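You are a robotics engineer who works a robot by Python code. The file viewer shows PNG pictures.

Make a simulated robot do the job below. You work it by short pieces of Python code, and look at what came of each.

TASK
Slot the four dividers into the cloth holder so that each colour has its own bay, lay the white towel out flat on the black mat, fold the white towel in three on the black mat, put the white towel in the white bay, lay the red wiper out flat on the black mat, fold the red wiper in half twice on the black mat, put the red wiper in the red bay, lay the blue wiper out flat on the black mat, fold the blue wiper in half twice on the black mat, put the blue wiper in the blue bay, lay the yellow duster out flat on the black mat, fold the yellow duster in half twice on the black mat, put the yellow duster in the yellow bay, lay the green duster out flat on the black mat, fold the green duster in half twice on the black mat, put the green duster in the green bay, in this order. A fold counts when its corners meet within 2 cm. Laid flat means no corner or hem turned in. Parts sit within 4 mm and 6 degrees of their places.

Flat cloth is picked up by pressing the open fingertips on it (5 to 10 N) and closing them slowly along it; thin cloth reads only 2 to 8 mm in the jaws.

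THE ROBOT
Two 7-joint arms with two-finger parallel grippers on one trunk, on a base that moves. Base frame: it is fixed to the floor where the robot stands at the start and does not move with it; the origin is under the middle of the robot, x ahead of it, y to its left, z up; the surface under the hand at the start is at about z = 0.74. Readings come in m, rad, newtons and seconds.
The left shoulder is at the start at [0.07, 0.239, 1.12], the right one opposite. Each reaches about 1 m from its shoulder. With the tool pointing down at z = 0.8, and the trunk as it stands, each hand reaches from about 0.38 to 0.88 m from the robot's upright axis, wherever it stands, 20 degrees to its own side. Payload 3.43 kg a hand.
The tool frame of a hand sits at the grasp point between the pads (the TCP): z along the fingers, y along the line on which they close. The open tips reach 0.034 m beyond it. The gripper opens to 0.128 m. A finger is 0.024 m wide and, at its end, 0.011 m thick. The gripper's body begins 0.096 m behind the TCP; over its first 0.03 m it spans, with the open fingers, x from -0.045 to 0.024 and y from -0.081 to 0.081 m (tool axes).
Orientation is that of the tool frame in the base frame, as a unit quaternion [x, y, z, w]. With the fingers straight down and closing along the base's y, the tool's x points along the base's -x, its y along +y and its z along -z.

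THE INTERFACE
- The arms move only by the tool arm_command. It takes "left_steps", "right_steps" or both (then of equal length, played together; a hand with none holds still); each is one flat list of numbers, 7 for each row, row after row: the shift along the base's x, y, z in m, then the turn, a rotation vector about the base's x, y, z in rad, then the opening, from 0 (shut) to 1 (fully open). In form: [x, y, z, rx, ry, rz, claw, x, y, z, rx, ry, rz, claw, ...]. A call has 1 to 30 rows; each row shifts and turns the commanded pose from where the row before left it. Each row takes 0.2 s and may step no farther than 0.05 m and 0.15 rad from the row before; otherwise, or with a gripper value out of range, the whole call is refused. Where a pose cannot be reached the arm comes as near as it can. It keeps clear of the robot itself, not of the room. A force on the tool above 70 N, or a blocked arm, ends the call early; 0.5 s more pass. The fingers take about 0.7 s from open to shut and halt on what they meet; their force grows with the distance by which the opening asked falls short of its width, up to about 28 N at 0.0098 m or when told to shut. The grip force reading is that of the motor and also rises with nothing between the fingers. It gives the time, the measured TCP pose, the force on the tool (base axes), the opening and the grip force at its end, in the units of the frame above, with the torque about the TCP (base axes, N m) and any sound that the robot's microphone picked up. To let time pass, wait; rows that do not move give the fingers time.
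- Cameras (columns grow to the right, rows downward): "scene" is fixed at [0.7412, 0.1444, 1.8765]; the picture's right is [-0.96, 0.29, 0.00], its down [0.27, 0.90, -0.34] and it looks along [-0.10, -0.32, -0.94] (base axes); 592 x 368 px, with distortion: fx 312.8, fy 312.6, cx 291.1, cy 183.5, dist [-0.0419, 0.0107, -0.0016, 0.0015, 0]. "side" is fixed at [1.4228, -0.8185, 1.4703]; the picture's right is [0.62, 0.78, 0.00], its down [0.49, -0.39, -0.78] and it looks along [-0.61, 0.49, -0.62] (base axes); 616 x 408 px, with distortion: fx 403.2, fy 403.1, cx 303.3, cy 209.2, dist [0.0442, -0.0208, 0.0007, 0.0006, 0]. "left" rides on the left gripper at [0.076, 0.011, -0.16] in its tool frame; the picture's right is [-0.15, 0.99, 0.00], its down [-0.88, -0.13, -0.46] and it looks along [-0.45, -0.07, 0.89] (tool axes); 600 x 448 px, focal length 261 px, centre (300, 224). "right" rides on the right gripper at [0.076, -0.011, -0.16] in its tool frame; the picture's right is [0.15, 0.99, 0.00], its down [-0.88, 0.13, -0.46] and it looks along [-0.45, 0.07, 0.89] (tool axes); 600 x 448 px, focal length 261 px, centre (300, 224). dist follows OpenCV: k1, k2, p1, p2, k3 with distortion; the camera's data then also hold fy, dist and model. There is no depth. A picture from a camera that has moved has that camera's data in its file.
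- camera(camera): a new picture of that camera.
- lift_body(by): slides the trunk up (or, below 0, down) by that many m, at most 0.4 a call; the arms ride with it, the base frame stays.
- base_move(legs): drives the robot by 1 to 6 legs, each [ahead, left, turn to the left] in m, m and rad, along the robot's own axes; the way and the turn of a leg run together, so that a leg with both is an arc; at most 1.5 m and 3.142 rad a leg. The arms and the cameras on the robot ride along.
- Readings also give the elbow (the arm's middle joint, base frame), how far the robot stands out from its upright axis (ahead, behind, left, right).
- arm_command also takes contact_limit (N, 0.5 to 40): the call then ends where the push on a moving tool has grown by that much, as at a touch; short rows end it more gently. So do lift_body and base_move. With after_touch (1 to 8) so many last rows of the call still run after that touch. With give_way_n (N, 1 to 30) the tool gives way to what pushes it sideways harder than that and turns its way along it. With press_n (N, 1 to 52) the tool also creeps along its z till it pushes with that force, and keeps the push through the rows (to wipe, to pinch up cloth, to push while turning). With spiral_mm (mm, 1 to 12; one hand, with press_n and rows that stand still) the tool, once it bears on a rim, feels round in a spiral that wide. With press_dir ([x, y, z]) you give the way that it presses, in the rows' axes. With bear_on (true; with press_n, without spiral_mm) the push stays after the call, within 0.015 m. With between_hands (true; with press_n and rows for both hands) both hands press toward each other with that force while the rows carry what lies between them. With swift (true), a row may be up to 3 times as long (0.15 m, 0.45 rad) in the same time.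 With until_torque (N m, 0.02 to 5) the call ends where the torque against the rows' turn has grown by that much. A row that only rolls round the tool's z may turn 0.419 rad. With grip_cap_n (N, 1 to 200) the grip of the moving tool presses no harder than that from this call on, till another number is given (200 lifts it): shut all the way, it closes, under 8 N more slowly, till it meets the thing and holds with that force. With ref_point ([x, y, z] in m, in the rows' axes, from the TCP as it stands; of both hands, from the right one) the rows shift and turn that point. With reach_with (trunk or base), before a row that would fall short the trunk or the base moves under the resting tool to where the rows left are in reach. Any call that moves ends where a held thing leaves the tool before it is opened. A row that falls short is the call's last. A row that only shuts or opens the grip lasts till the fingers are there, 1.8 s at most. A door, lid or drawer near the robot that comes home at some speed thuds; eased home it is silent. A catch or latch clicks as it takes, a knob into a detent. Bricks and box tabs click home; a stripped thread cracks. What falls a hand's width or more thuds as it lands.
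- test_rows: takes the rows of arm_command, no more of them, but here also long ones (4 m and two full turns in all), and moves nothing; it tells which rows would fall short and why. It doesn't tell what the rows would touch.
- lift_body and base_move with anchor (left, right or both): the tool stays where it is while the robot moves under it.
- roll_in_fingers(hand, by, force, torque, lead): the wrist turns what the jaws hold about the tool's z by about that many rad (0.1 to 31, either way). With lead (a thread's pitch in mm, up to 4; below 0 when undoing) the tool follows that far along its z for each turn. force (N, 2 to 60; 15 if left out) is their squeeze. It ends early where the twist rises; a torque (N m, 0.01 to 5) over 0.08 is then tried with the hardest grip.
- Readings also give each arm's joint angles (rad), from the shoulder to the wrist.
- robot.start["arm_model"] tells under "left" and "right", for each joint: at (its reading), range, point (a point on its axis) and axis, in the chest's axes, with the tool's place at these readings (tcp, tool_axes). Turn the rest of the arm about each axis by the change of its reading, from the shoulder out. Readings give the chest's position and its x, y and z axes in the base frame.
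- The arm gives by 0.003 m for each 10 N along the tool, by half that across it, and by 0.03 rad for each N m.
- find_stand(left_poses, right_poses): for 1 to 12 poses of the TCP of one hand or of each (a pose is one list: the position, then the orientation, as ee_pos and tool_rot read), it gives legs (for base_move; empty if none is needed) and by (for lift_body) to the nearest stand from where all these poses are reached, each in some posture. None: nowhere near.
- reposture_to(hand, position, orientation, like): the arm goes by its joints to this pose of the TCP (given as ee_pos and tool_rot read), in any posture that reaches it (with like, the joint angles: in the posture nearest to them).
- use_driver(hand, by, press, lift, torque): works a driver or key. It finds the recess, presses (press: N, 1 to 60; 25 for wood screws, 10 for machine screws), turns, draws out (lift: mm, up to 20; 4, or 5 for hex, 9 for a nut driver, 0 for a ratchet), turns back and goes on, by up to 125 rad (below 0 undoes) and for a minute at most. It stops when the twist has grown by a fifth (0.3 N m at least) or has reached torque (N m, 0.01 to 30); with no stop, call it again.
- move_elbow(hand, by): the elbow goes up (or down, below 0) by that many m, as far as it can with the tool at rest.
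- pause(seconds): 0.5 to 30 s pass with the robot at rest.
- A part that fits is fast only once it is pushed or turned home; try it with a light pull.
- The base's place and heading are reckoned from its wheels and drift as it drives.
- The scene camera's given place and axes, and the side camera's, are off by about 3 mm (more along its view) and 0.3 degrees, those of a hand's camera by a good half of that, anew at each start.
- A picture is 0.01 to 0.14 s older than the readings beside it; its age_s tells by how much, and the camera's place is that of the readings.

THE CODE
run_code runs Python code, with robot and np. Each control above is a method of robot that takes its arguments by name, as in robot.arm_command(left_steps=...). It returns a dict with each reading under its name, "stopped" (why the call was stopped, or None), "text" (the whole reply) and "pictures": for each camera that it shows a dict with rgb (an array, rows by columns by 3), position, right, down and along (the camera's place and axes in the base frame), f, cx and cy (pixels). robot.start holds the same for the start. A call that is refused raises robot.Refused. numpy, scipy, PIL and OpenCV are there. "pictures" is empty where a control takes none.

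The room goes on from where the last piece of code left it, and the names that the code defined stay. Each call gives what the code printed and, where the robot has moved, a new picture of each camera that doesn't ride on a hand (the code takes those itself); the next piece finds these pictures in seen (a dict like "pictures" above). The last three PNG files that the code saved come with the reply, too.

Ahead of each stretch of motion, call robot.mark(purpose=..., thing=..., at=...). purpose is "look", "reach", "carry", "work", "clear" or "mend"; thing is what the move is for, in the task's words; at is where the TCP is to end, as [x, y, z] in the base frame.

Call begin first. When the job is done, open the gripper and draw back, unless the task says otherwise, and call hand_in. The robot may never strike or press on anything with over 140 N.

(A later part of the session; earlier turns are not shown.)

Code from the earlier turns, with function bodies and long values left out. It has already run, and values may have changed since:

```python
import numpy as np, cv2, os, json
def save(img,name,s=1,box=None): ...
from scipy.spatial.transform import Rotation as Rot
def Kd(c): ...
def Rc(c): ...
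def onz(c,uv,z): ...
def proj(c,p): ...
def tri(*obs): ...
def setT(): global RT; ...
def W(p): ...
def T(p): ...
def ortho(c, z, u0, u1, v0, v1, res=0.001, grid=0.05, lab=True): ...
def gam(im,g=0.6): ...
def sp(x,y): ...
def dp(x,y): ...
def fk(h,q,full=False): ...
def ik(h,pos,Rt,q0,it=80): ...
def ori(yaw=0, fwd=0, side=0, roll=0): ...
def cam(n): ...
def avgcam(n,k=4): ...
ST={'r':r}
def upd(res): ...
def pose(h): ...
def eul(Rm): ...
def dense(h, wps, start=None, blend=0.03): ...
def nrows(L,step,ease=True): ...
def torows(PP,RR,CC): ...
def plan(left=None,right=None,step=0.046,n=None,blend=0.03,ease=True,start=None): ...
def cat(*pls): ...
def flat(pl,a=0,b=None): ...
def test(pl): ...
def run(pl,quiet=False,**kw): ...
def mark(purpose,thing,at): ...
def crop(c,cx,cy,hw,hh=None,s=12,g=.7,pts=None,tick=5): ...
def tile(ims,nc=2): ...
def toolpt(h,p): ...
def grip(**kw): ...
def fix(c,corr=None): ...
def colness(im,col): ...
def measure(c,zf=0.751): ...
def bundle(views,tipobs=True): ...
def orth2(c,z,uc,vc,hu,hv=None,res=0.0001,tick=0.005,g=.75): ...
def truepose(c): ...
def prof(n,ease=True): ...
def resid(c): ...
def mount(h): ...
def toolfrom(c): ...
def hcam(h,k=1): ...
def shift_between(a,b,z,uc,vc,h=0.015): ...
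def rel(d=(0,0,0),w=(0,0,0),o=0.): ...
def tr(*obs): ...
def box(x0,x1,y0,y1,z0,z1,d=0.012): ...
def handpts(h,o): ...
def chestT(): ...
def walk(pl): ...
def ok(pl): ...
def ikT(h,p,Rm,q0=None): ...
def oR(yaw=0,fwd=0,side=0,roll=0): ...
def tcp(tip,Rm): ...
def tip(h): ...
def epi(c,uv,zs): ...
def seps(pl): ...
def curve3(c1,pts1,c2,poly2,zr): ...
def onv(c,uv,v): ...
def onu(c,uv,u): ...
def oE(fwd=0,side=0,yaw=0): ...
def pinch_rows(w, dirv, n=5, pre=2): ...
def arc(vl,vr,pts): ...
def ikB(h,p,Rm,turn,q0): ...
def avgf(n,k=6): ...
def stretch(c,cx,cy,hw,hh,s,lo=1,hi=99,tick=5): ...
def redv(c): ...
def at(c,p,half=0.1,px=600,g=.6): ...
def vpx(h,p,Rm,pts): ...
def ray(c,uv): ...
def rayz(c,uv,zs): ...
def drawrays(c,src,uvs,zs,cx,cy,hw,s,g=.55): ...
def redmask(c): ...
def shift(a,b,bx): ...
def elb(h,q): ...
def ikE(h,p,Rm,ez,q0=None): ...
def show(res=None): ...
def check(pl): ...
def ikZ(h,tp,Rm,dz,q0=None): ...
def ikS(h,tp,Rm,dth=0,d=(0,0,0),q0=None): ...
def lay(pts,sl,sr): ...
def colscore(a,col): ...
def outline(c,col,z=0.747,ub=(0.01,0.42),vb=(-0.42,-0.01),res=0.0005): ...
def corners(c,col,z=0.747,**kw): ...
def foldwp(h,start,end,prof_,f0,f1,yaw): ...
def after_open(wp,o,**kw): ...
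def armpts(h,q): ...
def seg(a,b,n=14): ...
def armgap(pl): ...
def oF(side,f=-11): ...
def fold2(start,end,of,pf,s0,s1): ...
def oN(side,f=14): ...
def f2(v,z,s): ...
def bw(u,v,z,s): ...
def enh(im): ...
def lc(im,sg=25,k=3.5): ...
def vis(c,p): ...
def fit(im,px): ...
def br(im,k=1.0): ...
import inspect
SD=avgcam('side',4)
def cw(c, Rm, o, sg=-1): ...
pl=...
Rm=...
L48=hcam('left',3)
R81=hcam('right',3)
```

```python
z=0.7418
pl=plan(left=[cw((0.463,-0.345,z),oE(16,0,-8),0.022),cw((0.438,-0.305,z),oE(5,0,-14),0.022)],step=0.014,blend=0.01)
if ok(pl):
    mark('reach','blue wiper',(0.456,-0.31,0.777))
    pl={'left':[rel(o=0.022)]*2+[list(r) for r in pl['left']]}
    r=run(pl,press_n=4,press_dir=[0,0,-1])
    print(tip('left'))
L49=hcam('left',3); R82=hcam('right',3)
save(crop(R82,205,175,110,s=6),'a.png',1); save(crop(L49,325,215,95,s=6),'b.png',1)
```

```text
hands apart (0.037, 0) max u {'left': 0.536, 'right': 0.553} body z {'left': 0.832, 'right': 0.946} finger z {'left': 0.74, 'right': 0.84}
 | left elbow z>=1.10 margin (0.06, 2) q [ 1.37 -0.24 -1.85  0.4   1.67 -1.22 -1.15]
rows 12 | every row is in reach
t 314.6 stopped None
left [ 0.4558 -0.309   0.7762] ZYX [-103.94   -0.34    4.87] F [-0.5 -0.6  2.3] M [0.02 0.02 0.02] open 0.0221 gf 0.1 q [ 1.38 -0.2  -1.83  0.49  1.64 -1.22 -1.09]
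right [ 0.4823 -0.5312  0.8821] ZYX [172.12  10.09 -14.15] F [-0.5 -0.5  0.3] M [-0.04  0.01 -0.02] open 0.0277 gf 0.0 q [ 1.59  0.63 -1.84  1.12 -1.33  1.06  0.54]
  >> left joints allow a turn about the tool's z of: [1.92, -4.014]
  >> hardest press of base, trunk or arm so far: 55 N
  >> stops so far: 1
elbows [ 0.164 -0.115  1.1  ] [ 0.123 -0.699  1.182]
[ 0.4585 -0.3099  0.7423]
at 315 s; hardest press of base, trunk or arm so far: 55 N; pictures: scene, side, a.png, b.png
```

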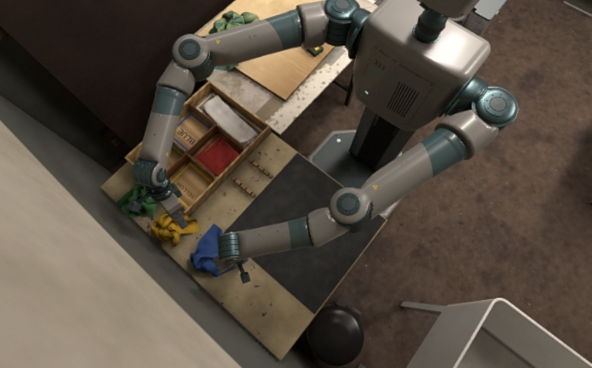

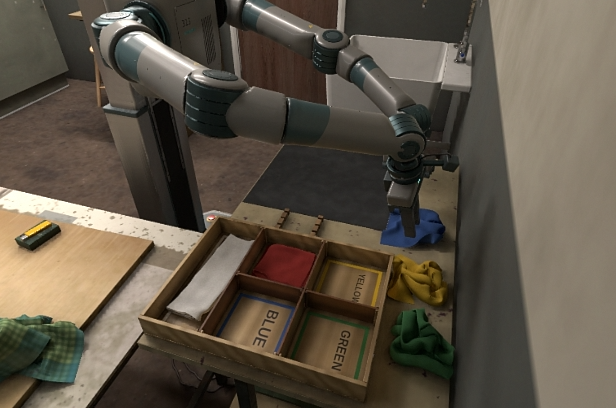

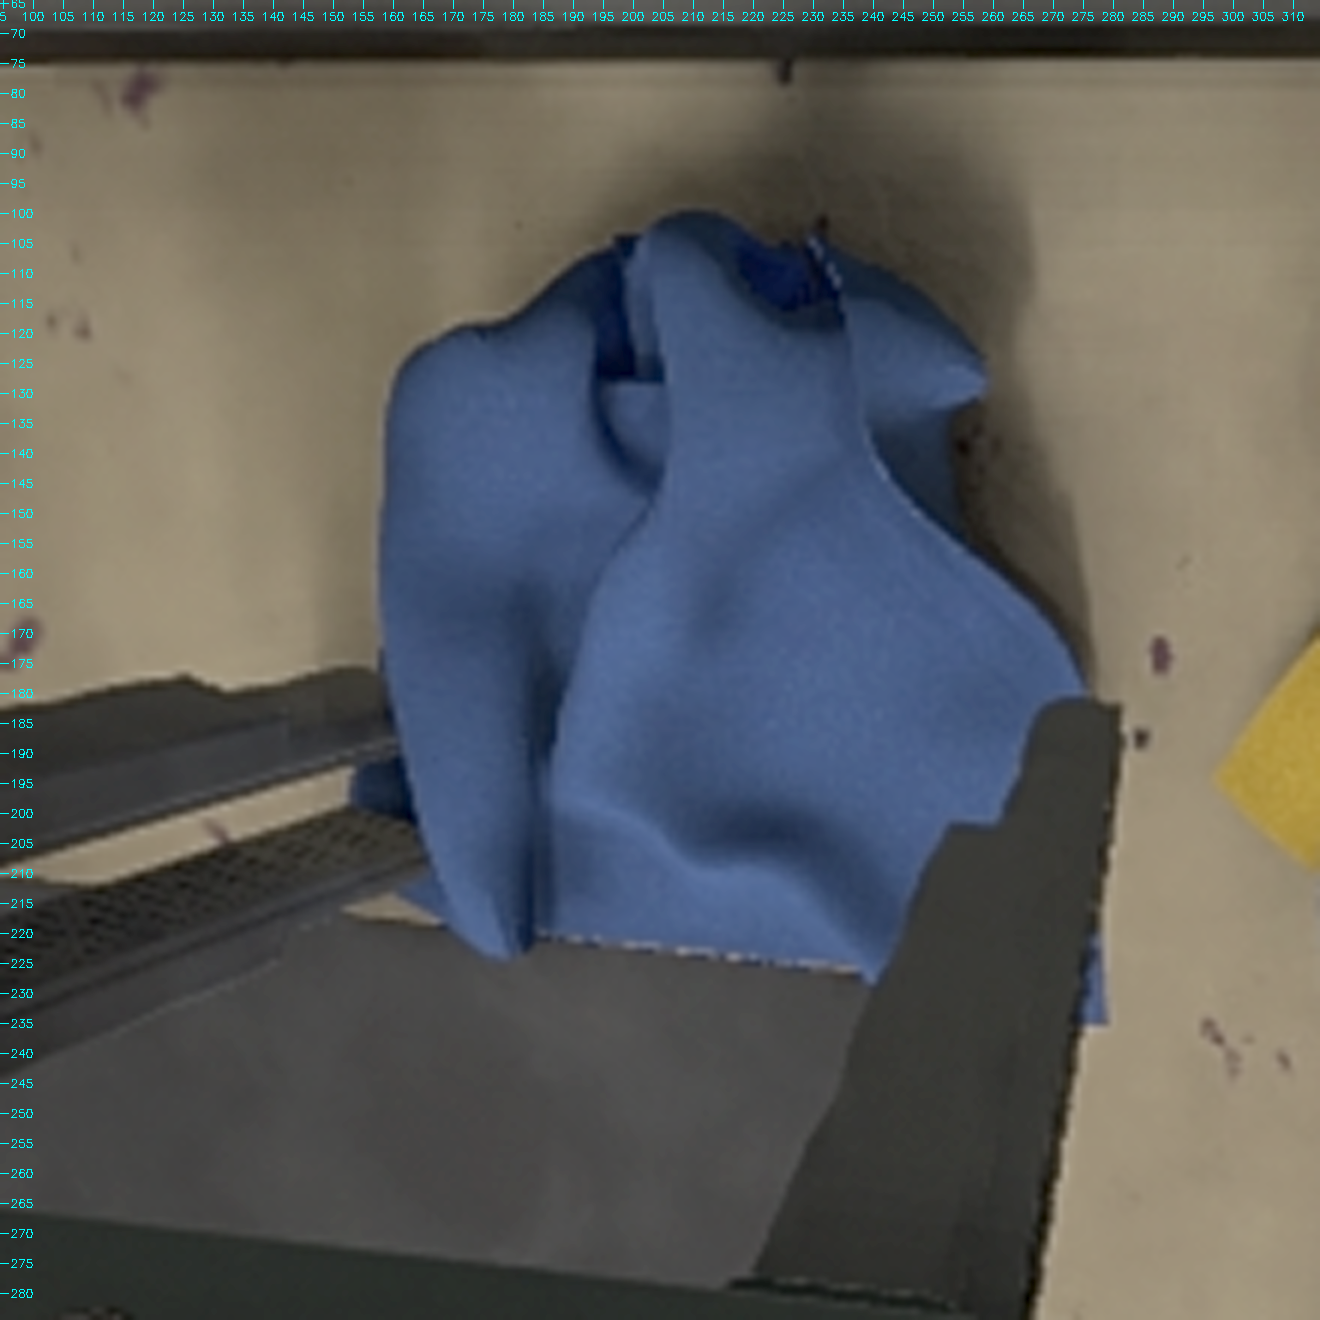

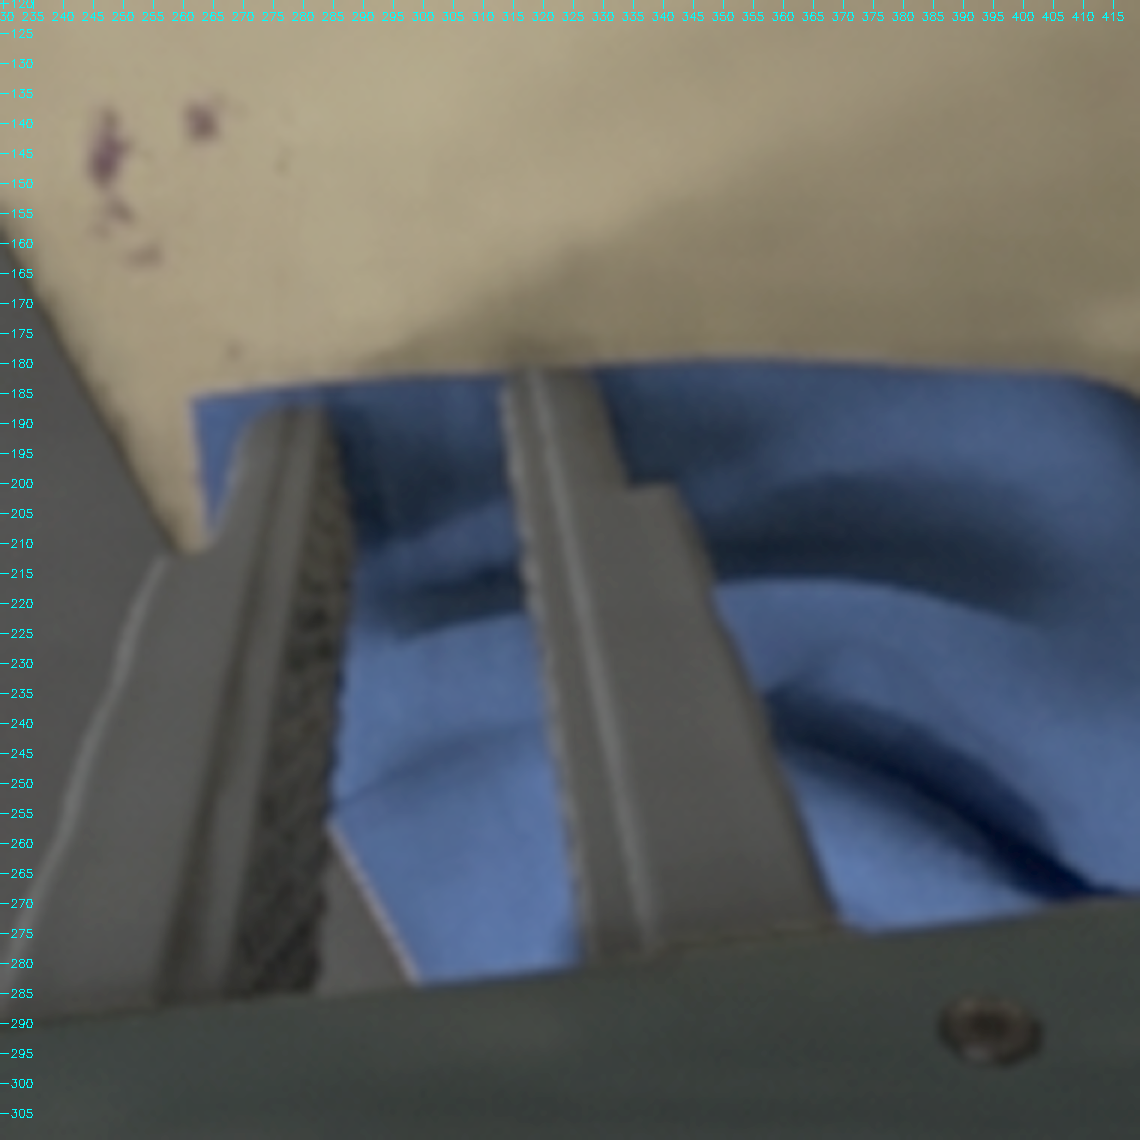

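```python
print('B',T(onz(fix(R82),(279,235),0.7415)))
z=0.7408
pl=plan(left=[cw((0.437,-0.288,z),oE(0.5,0,-14),0.022)],n=4,ease=False)
if ok(pl):
    mark('reach','blue wiper',(0.458,-0.293,0.775))
    pl={'left':[list(r) for r in pl['left']]+[rel(o=0.022)]*2}
    r=run(pl,press_n=7,press_dir=[0,0,-1])
    print(tip('left'))
```

```text
B [ 0.4179 -0.4792  0.7415]
hands apart (0.106, 0) max u {'left': 0.545, 'right': 0.553} body z {'left': 0.865, 'right': 0.946} finger z {'left': 0.74, 'right': 0.841}
 | left elbow z>=1.09 margin (0.04, 2) q [ 1.33 -0.35 -1.8   0.08  1.7  -1.32 -1.37]
rows 4 | every row is in reach
t 315.7 stopped None
left [ 0.4595 -0.3     0.7759] ZYX [-104.02    0.06    2.06] F [ 0.6 -1.   5.9] M [-0.01  0.13  0.03] open 0.0221 gf 0.0 q [ 1.35 -0.29 -1.8   0.26  1.67 -1.29 -1.25]
right [ 0.4822 -0.531   0.8821] ZYX [172.12  10.09 -14.15] F [ 0.8  0.5 -0.2] M [-0.    0.01  0.01] open 0.0277 gf 0.0 q [ 1.59  0.63 -1.84  1.12 -1.33  1.06  0.54]
  >> left hand out of reach, approached as far as the arm can: row 3 (row 3: the arm is stretched; short by 0.002 m and 0.0 rad)
  >> left joints allow a turn about the tool's z of: [0.524, -0.175]
  >> hardest press of base, trunk or arm so far: 55 N
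  >> stops so far: 1
elbows [ 0.153 -0.146  1.092] [ 0.123 -0.699  1.182]
[ 0.4607 -0.3002  0.7419]
at 316 s; hardest press of base, trunk or arm so far: 55 N; pictures: scene, side
```

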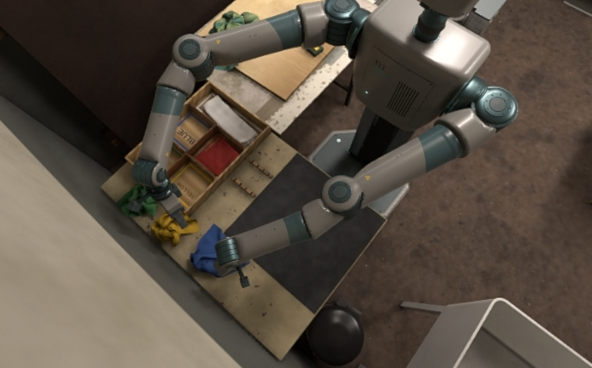

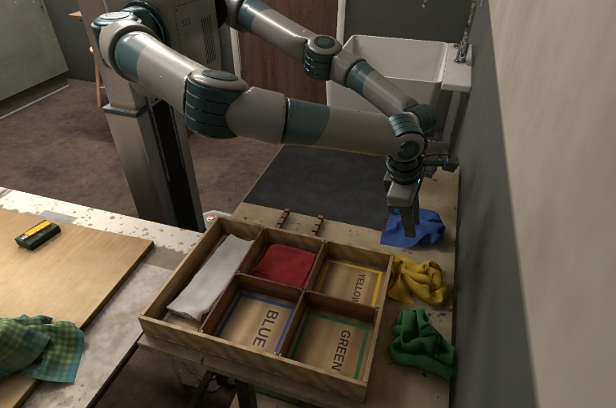

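```python
for dz_ in (0,-0.04,-0.07,-0.1,-0.14):
    print(dz_,[ikS('left',tp_,oE(-0.3,0,-14),0,(0,0,dz_))[:2] for tp_ in ((0.4607,-0.300,0.741),(0.455,-0.295,0.741))])
L50=hcam('left',3); R83=hcam('right',3)
save(crop(R83,205,175,110,s=6),'a.png',1); save(crop(L50,325,215,95,s=6),'b.png',1)
print('B',T(onz(fix(R83),(279,235),0.7415)), 'mat edge',T(onz(fix(R83),(160,218),0.743)),T(onz(fix(R83),(235,226.5),0.743)))
```

```text
0 [(array([ 1.36, -0.26, -1.8 ,  0.3 ,  1.68, -1.32, -1.23]), 0.0171), (array([ 1.36, -0.26, -1.8 ,  0.3 ,  1.68, -1.32, -1.23]), 0.0104)]
-0.04 [(array([ 1.41, -0.27, -1.79,  0.3 ,  1.7 , -1.37, -1.23]), 0.0093), (array([ 1.4 , -0.32, -1.78,  0.17,  1.69, -1.38, -1.31]), 0.0011)]
-0.07 [(array([ 1.43, -0.35, -1.77,  0.11,  1.71, -1.43, -1.35]), 0.0036), (array([ 1.46, -0.24, -1.78,  0.36,  1.7 , -1.41, -1.21]), 0.0001)]
-0.1 [(array([ 1.48, -0.33, -1.76,  0.17,  1.72, -1.46, -1.31]), 0.0003), (array([ 1.51, -0.21, -1.77,  0.44,  1.71, -1.44, -1.16]), 0.0001)]
-0.14 [(array([ 1.55, -0.26, -1.75,  0.34,  1.73, -1.5 , -1.22]), 0.0001), (array([ 1.56, -0.19, -1.75,  0.49,  1.73, -1.48, -1.13]), 0.0)]
B [ 0.4178 -0.4789  0.7415] mat edge [ 0.4217 -0.3048  0.743 ] [ 0.4226 -0.4184  0.743 ]
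at 316 s; hardest press of base, trunk or arm so far: 55 N; pictures: a.png, b.png
```

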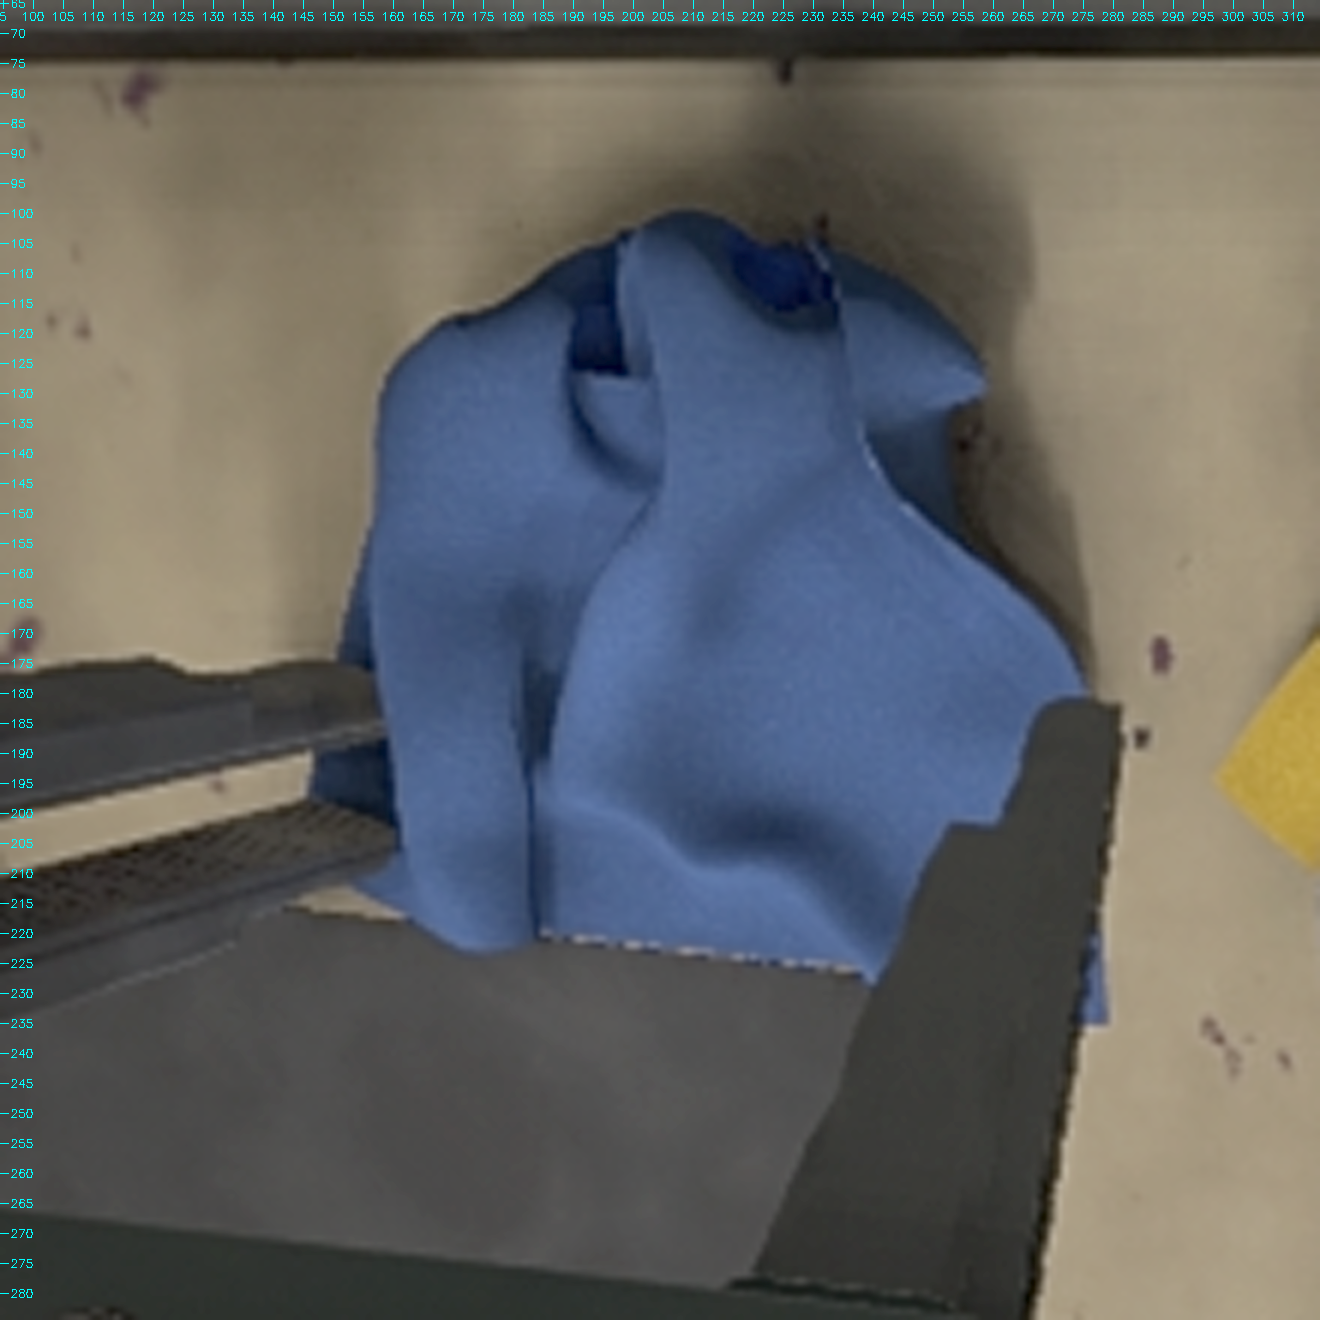

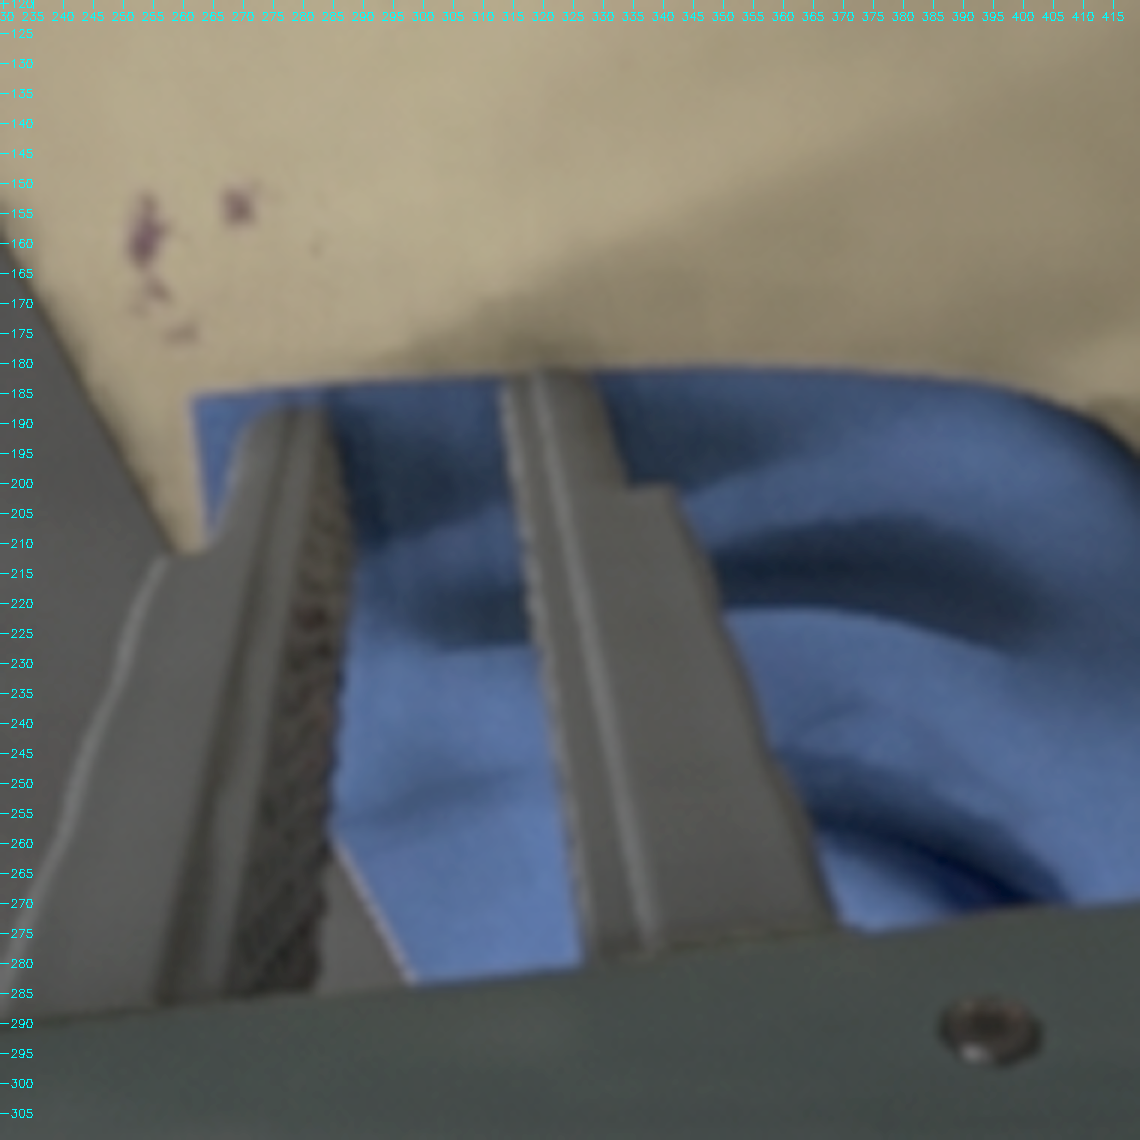

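```python
z=0.7411
print(ikS('left',(0.456,-0.258,0.741),oE(-0.3,0,-14)))
pl=plan(left=[cw((0.4365,-0.275,z),oE(1.8,0,-14),0.022),cw((0.435,-0.253,z),oE(-0.2,0,-14),0.022)],n=5,ease=False,blend=0.005)
if ok(pl):
    mark('reach','blue wiper',(0.456,-0.258,0.775))
    pl={'left':[list(r) for r in pl['left']]+[rel(o=0.022)]*2}
    r=run(pl,press_n=6,press_dir=[0,0,-1])
    print(tip('left'))
L51=hcam('left',3); R84=hcam('right',3)
save(crop(R84,195,175,110,s=6),'a.png',1); save(crop(L51,325,215,95,s=6),'b.png',1)
```

```text
(array([ 1.36, -0.19, -1.8 ,  0.36,  1.68, -1.32, -1.25]), 0.0001, array([ 0.16, -0.11,  1.09]))
hands apart (0.112, 0) max u {'left': 0.545, 'right': 0.553} body z {'left': 0.869, 'right': 0.946} finger z {'left': 0.741, 'right': 0.841}
 | left elbow z>=1.09 margin (0.09, 2) q [ 1.36 -0.19 -1.8   0.36  1.67 -1.32 -1.25]
rows 5 | every row is in reach
t 317.4 stopped None
left [ 0.4546 -0.2589  0.775 ] ZYX [-103.77   -0.15    0.39] F [ 0.7 -2.9  5.8] M [-0.07  0.04  0.02] open 0.022 gf 0.0 q [ 1.38 -0.11 -1.8   0.55  1.65 -1.3  -1.14]
right [ 0.4822 -0.5314  0.8821] ZYX [172.12  10.09 -14.15] F [-1.1 -0.   0.2] M [-0.01  0.03  0.03] open 0.0277 gf 0.1 q [ 1.59  0.63 -1.84  1.12 -1.33  1.06  0.54]
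  >> left joints allow a turn about the tool's z of: [1.745, -4.189]
  >> hardest press of base, trunk or arm so far: 55 N
  >> stops so far: 1
elbows [ 0.174 -0.078  1.101] [ 0.123 -0.699  1.182]
[ 0.4548 -0.2591  0.741 ]
at 318 s; hardest press of base, trunk or arm so far: 55 N; pictures: scene, side, a.png, b.png
```

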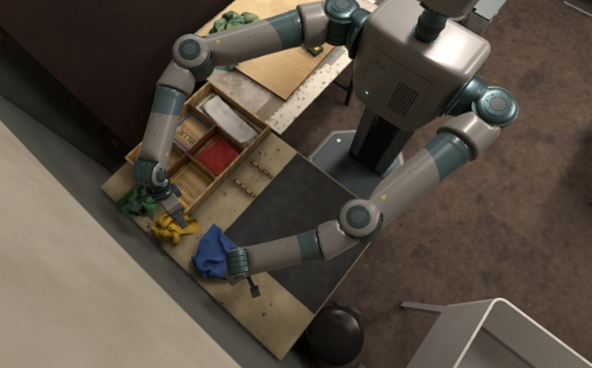

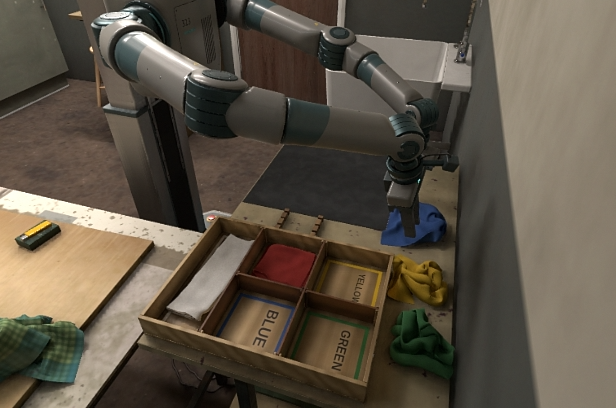

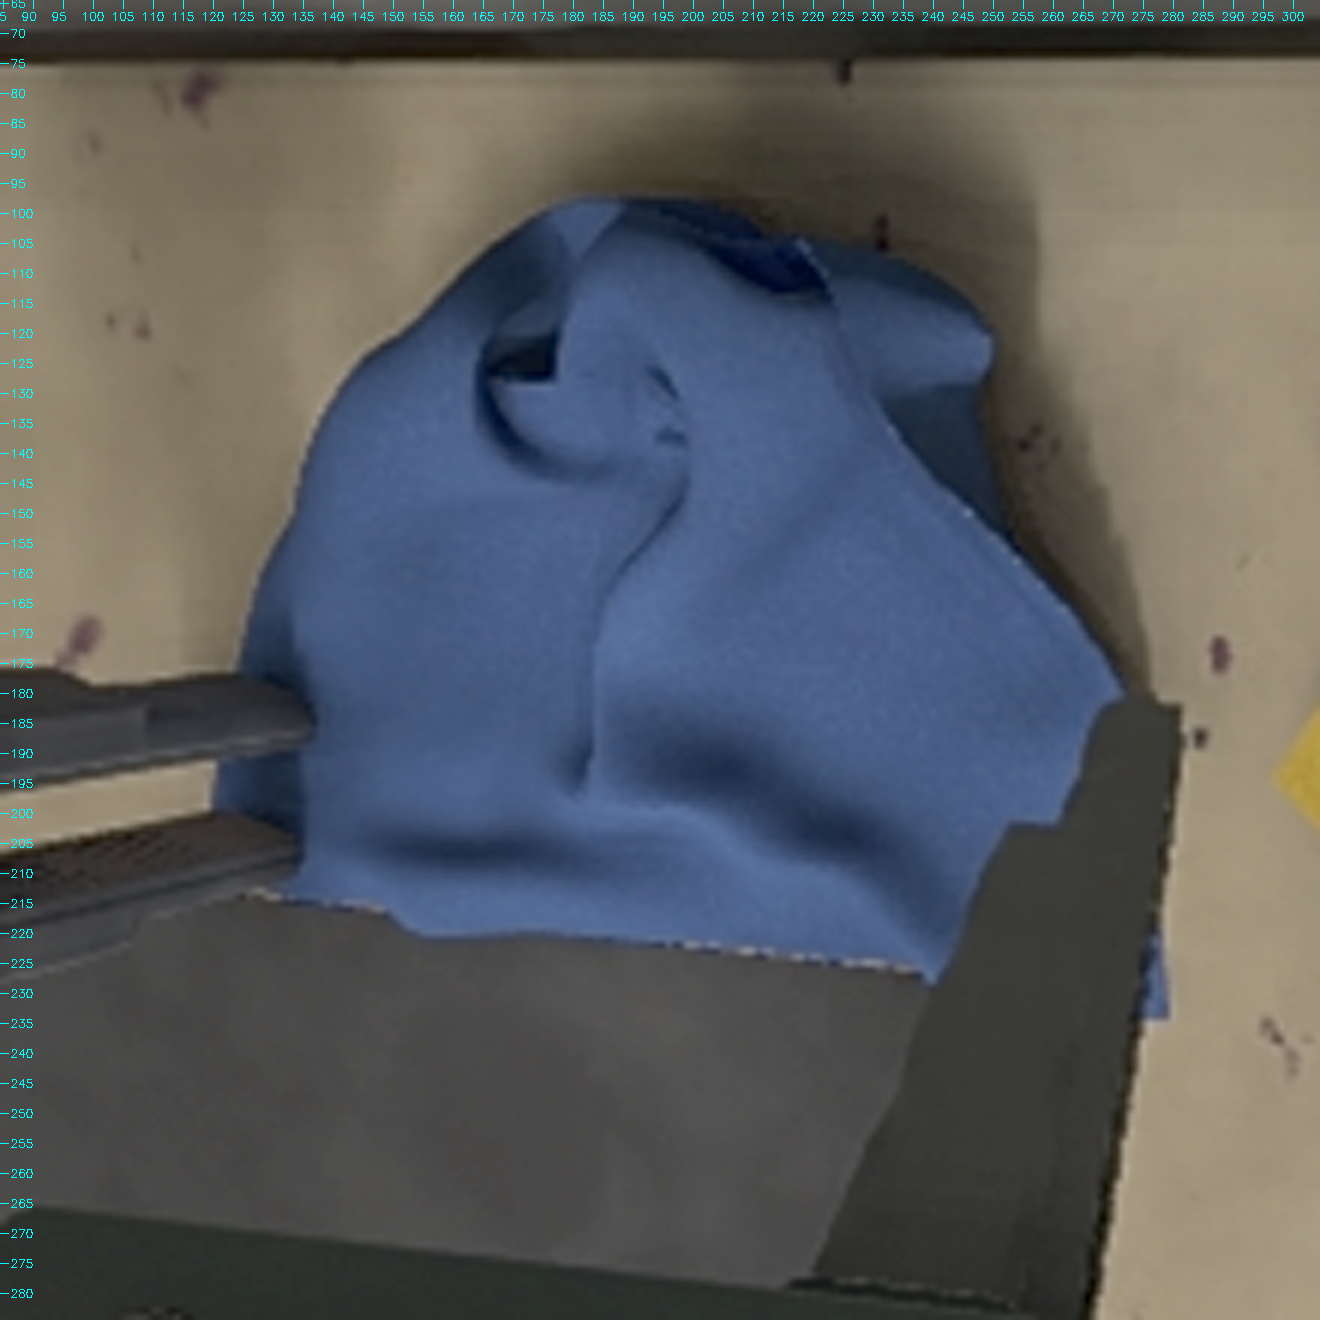

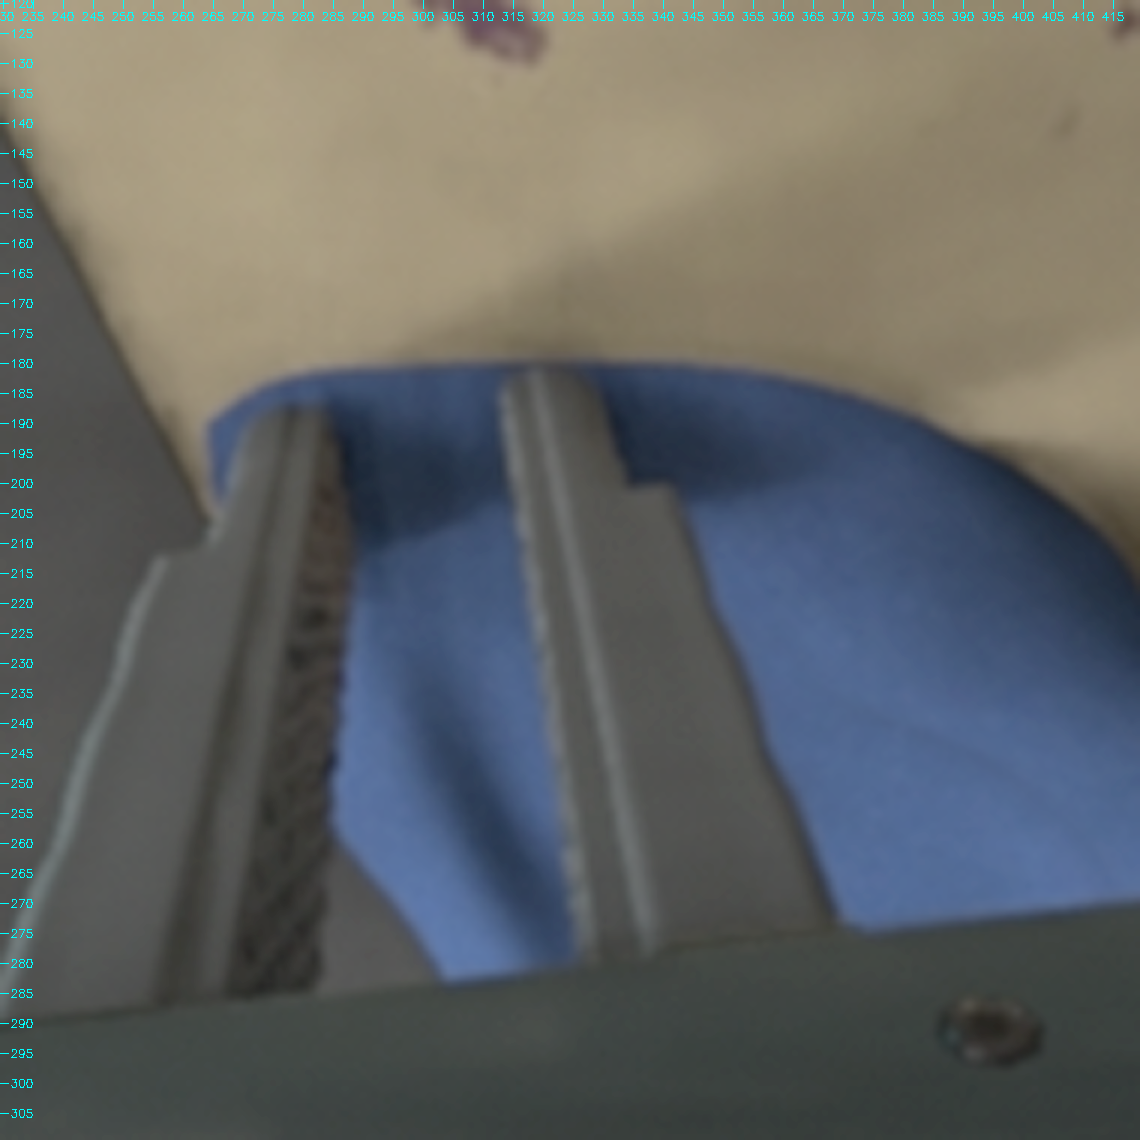

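```python
mark('reach','blue wiper',(0.455,-0.259,0.775))
rows=[rel(o=x) for x in (0.018,0.014,0.010,0.006,0.002,0,0)]
r=run({'left':rows},press_n=7,press_dir=[0,0,-1])
for uv in ((279,234),(277,220),(270,178),(240,228)): print(uv,T(onz(fix(R84),uv,0.7415)))
Rm=oE(2,0,-4)
pl=plan(right=[(tcp((0.44,-0.485,0.81),ori(-5,4,4,-115)),ori(-5,4,4,-115),0.028),(tcp((0.428,-0.466,0.768),Rm),Rm,0.028)])
ok(pl)
L52=hcam('left',3); save(crop(L52,310,215,80,s=6),'b.png',1)
```

```text
t 320.2 stopped None
left [ 0.4542 -0.2571  0.7757] ZYX [-103.86   -0.09    0.07] F [-0.5  0.3  7.6] M [0.01 0.05 0.02] open 0.0002 gf 16.2 q [ 1.38 -0.12 -1.79  0.53  1.64 -1.3  -1.15]
right [ 0.4821 -0.5312  0.8822] ZYX [172.12  10.09 -14.15] F [ 0.5 -0.5  0.4] M [ 0.03 -0.06  0.03] open 0.0277 gf 0.0 q [ 1.59  0.63 -1.84  1.12 -1.33  1.06  0.54]
  >> left joints allow a turn about the tool's z of: [1.745, -4.189]
  >> hardest press of base, trunk or arm so far: 55 N
  >> stops so far: 1
elbows [ 0.169 -0.08   1.1  ] [ 0.123 -0.699  1.182]
(279, 234) [ 0.4192 -0.4792  0.7415]
(277, 220) [ 0.4376 -0.4759  0.7415]
(270, 178) [ 0.49   -0.465   0.7415]
(240, 228) [ 0.4209 -0.4251  0.7415]
hands apart (0.053, 14) max u {'left': 0.542, 'right': 0.553} body z {'left': 0.872, 'right': 0.895} finger z {'left': 0.742, 'right': 0.767}
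 | right elbow z>=1.15 margin (0.66, 3) q [ 1.51  0.46 -1.91  1.16 -1.5   1.19 -0.81]
rows 14 | every row is in reach
at 320 s; hardest press of base, trunk or arm so far: 55 N; pictures: scene, side, b.png
```

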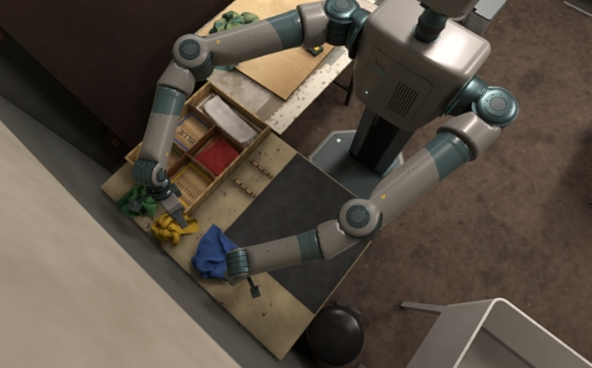

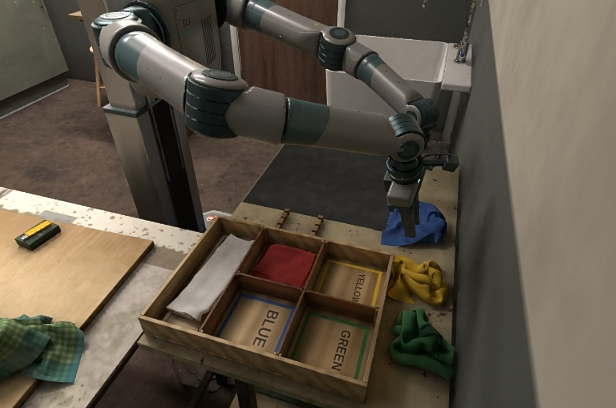

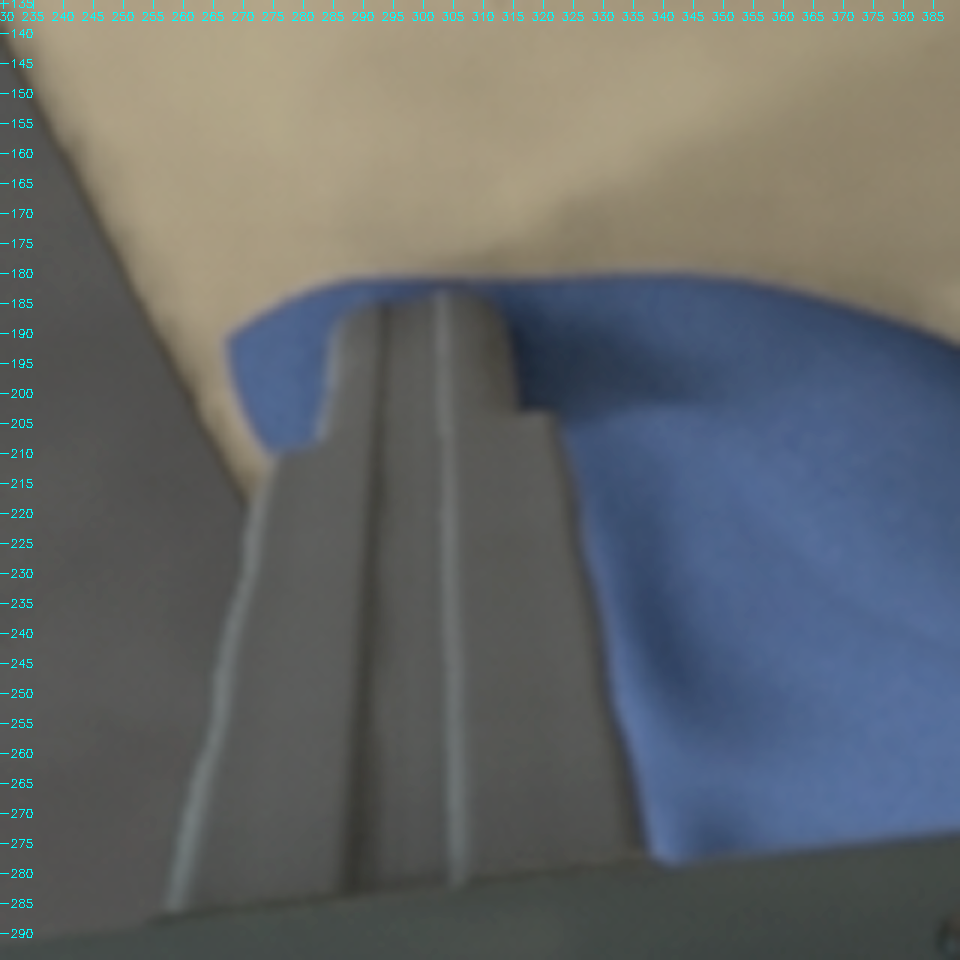

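```python
for uv in ((267.5,191),(275,210),(290,181),(340,180)): print(uv,T(onz(fix(L52),uv,0.742)))
print('mat',[T(onz(fix(L52),uv,0.743)) for uv in ((250,177),(270,216))])
p,Rm=pose('left'); t0_=tip('left'); y=Rm[:,1]
w=[]
c0=t0_+y*0.011
for o_,f_,s_ in ((0.0,-2.0,0),(0.010,-2.2,0.001),(0.022,-2.2,0.002),(0.033,-2.2,0.003)):
    Rn=oE(f_,0,-14); w.append(cw(np.r_[(c0+y*(o_/2+s_))[:2],0.7415],Rn,o_,sg=1))
pl=plan(left=w,n=6,ease=False,blend=0.001)
print(np.round(np.array(pl['left']),4)); print(ikS('left',w[-1][0]+0.034*w[-1][1][:,2],w[-1][1])); ok(pl)
```

```text
(267.5, 191) [ 0.4339 -0.2412  0.742 ]
(275, 210) [ 0.4325 -0.258   0.742 ]
(290, 181) [ 0.4533 -0.2404  0.742 ]
(340, 180) [ 0.4888 -0.2541  0.742 ]
mat [array([ 0.4268, -0.2258,  0.743 ]), array([ 0.4268, -0.261 ,  0.743 ])]
[[ 0.0002  0.0001  0.     -0.0022  0.0073 -0.0005  0.    ]
 [ 0.0002  0.0001  0.     -0.0022  0.0073 -0.0005  0.    ]
 [ 0.0002  0.0001  0.     -0.0022  0.0073 -0.0005  0.    ]
 [ 0.0002  0.0001  0.     -0.0022  0.0073 -0.0005  0.    ]
 [ 0.0008  0.0003  0.0002 -0.0022  0.0071 -0.0004  0.0452]
 [ 0.0023  0.0009  0.0005 -0.0006  0.0016 -0.      0.2578]]
(array([ 1.34, -0.32, -1.77,  0.07,  1.69, -1.37, -1.42]), 0.0072, array([ 0.14, -0.16,  1.09]))
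hands apart (0.152, 6) max u {'left': 0.552, 'right': 0.553} body z {'left': 0.869, 'right': 0.946} finger z {'left': 0.741, 'right': 0.841}
 | left elbow z>=1.09 margin (0.03, 4) q [ 1.34 -0.31 -1.76  0.07  1.68 -1.37 -1.42]
rows 6 | left hand would fall short: row 6 (row 6: the arm is stretched; short by 0.004 m and 0.0 rad; the last pose is in reach with the trunk moved by -0.05 m; with reach_with the robot looks for a place from which the rows are in reach)
at 320 s; hardest press of base, trunk or arm so far: 55 N; pictures: scene, side
```

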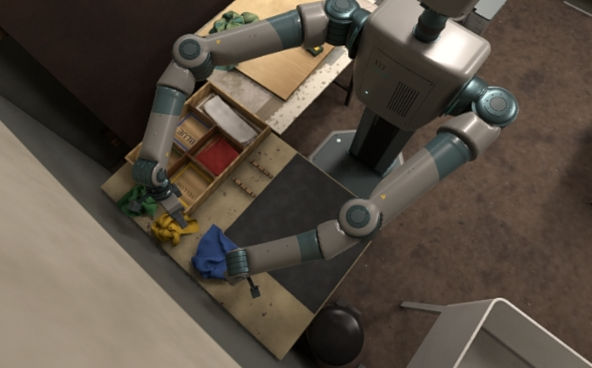

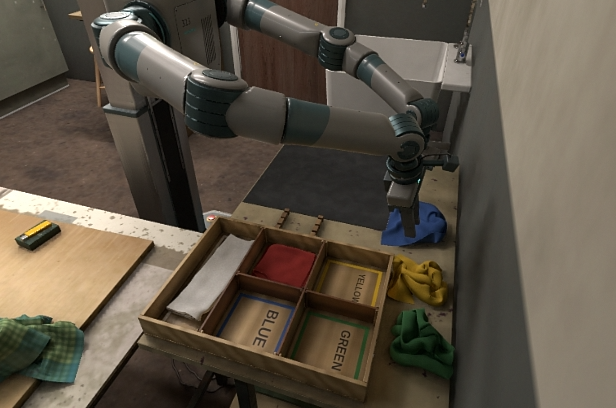

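```python
mark('reach','blue wiper',(0.458,-0.258,0.775))
upd(robot.lift_body(by=-0.08,anchor='both')); show()
p,Rm=pose('left'); t0_=tip('left'); print(t0_)
L53=hcam('left',3); save(crop(L53,310,215,80,s=6),'b.png',1)
y=Rm[:,1]; rows=[]
# lean 2.2 deg onto the far finger, then open; the middle goes 4 mm along the closing line
ax=np.cross([0,0,1],y); ax/=np.linalg.norm(ax)
print('axis',ax, eul(Rot.from_rotvec(np.radians(2.2)*ax).as_matrix()@Rm) if 'eul' in globals() else '')
```

```text
t 322.1 stopped None
left [ 0.454  -0.2571  0.7757] ZYX [-103.86   -0.09    0.07] F [ 0.8 -0.1  7.2] M [ 0.01  0.01 -0.03] open 0.0002 gf 16.6 q [ 1.5  -0.05 -1.77  0.71  1.67 -1.39 -1.05]
right [ 0.4814 -0.5329  0.8831] ZYX [172.12  10.09 -14.15] F [-0.8 -0.7  0. ] M [ 0.01 -0.02 -0.02] open 0.0277 gf 0.0 q [ 1.7   0.64 -1.82  1.14 -1.3   1.18  0.56]
  >> hardest press of base, trunk or arm so far: 55 N
  >> stops so far: 1
elbows [ 0.186 -0.051  1.069] [ 0.114 -0.707  1.145]
[ 0.454  -0.2571  0.7417]
axis [ 0.2396  0.9709 -0.    ] [-103.86   -0.09   -2.13]
at 322 s; hardest press of base, trunk or arm so far: 55 N; pictures: scene, side, b.png
```

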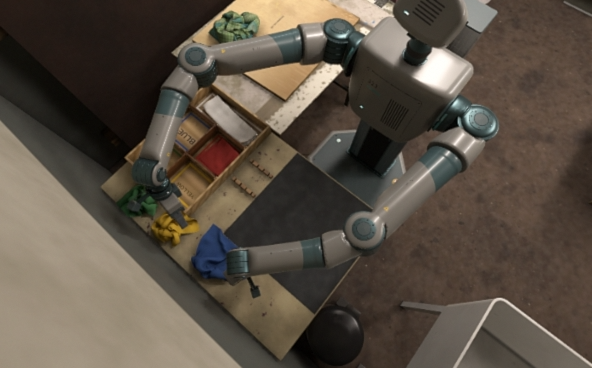

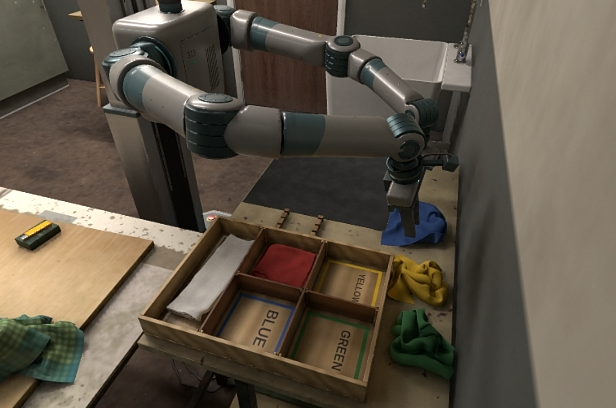

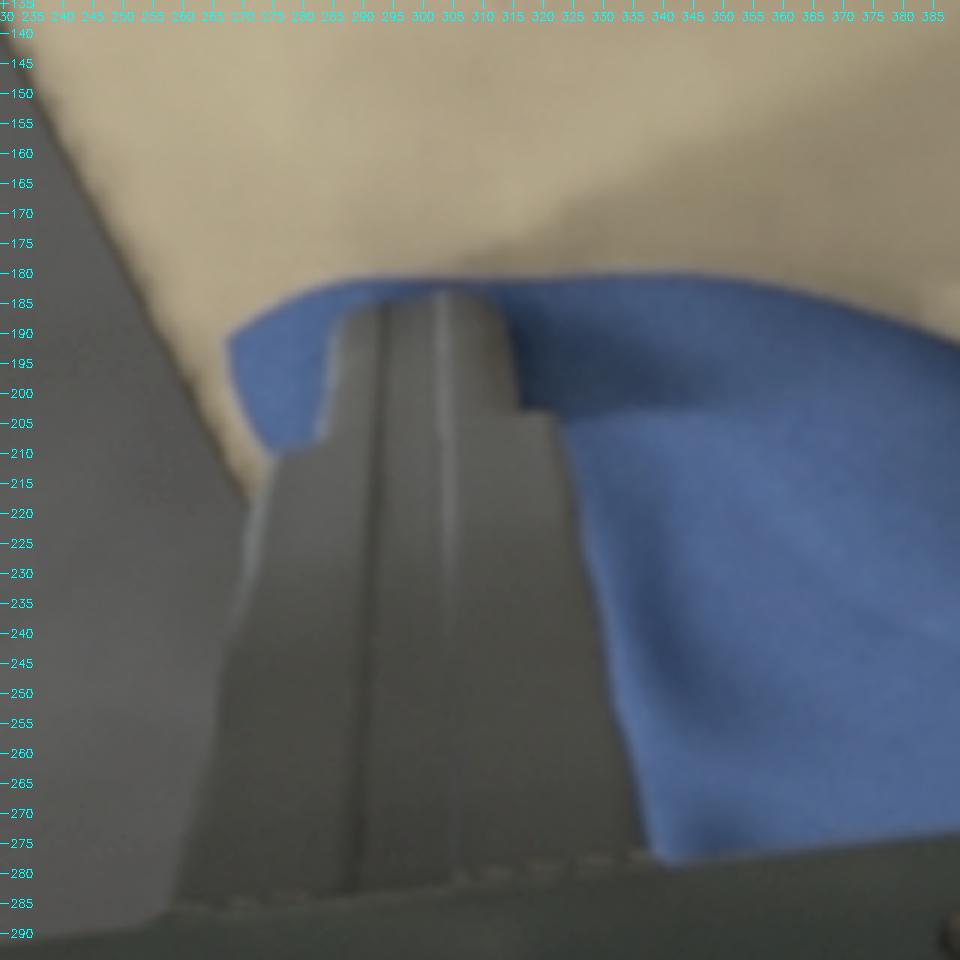

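```python
rows=[rel(y*0.0007+[0,0,0.0002],ax*1.2,0.0),rel(y*0.0007+[0,0,0.0002],ax*1.2,0.0)]
for o_ in (0.007,0.015,0.023,0.030): rows.append(rel(y*0.0012+[0,0,0.0002],o=o_))
rows+=[rel(o=0.030)]
pl={'left':rows}
if ok(pl):
    r=run(pl,press_n=5,press_dir=[0,0,-1]); print(tip('left'))
L54=hcam('left',3); save(crop(L54,310,215,80,s=6),'b.png',1)
R85=hcam('right',3); save(crop(R85,150,190,60,s=10),'a.png',1)
```

```text
hands apart (0.154, 7) max u {'left': 0.554, 'right': 0.552} body z {'left': 0.869, 'right': 0.947} finger z {'left': 0.741, 'right': 0.842}
 | left elbow z>=1.06 margin (0.23, 2) q [ 1.48 -0.17 -1.75  0.41  1.7  -1.46 -1.23]
rows 7 | every row is in reach
t 323.6 stopped None
left [ 0.4591 -0.259   0.7764] ZYX [-104.02    0.02   -2.54] F [-0.8 -0.3  5. ] M [ 0.04 -0.09 -0.01] open 0.0296 gf 0.0 q [ 1.48 -0.14 -1.75  0.5   1.7  -1.45 -1.18]
right [ 0.4827 -0.5327  0.8825] ZYX [172.12  10.09 -14.15] F [-0.   0.1  0.4] M [-0.    0.04  0.02] open 0.0277 gf 0.0 q [ 1.7   0.64 -1.82  1.14 -1.3   1.18  0.56]
  >> left joints allow a turn about the tool's z of: [1.745, -4.189]
  >> hardest press of base, trunk or arm so far: 55 N
  >> stops so far: 1
elbows [ 0.178 -0.088  1.066] [ 0.116 -0.706  1.146]
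[ 0.4576 -0.2586  0.7424]
at 324 s; hardest press of base, trunk or arm so far: 55 N; pictures: scene, side, b.png, a.png
```

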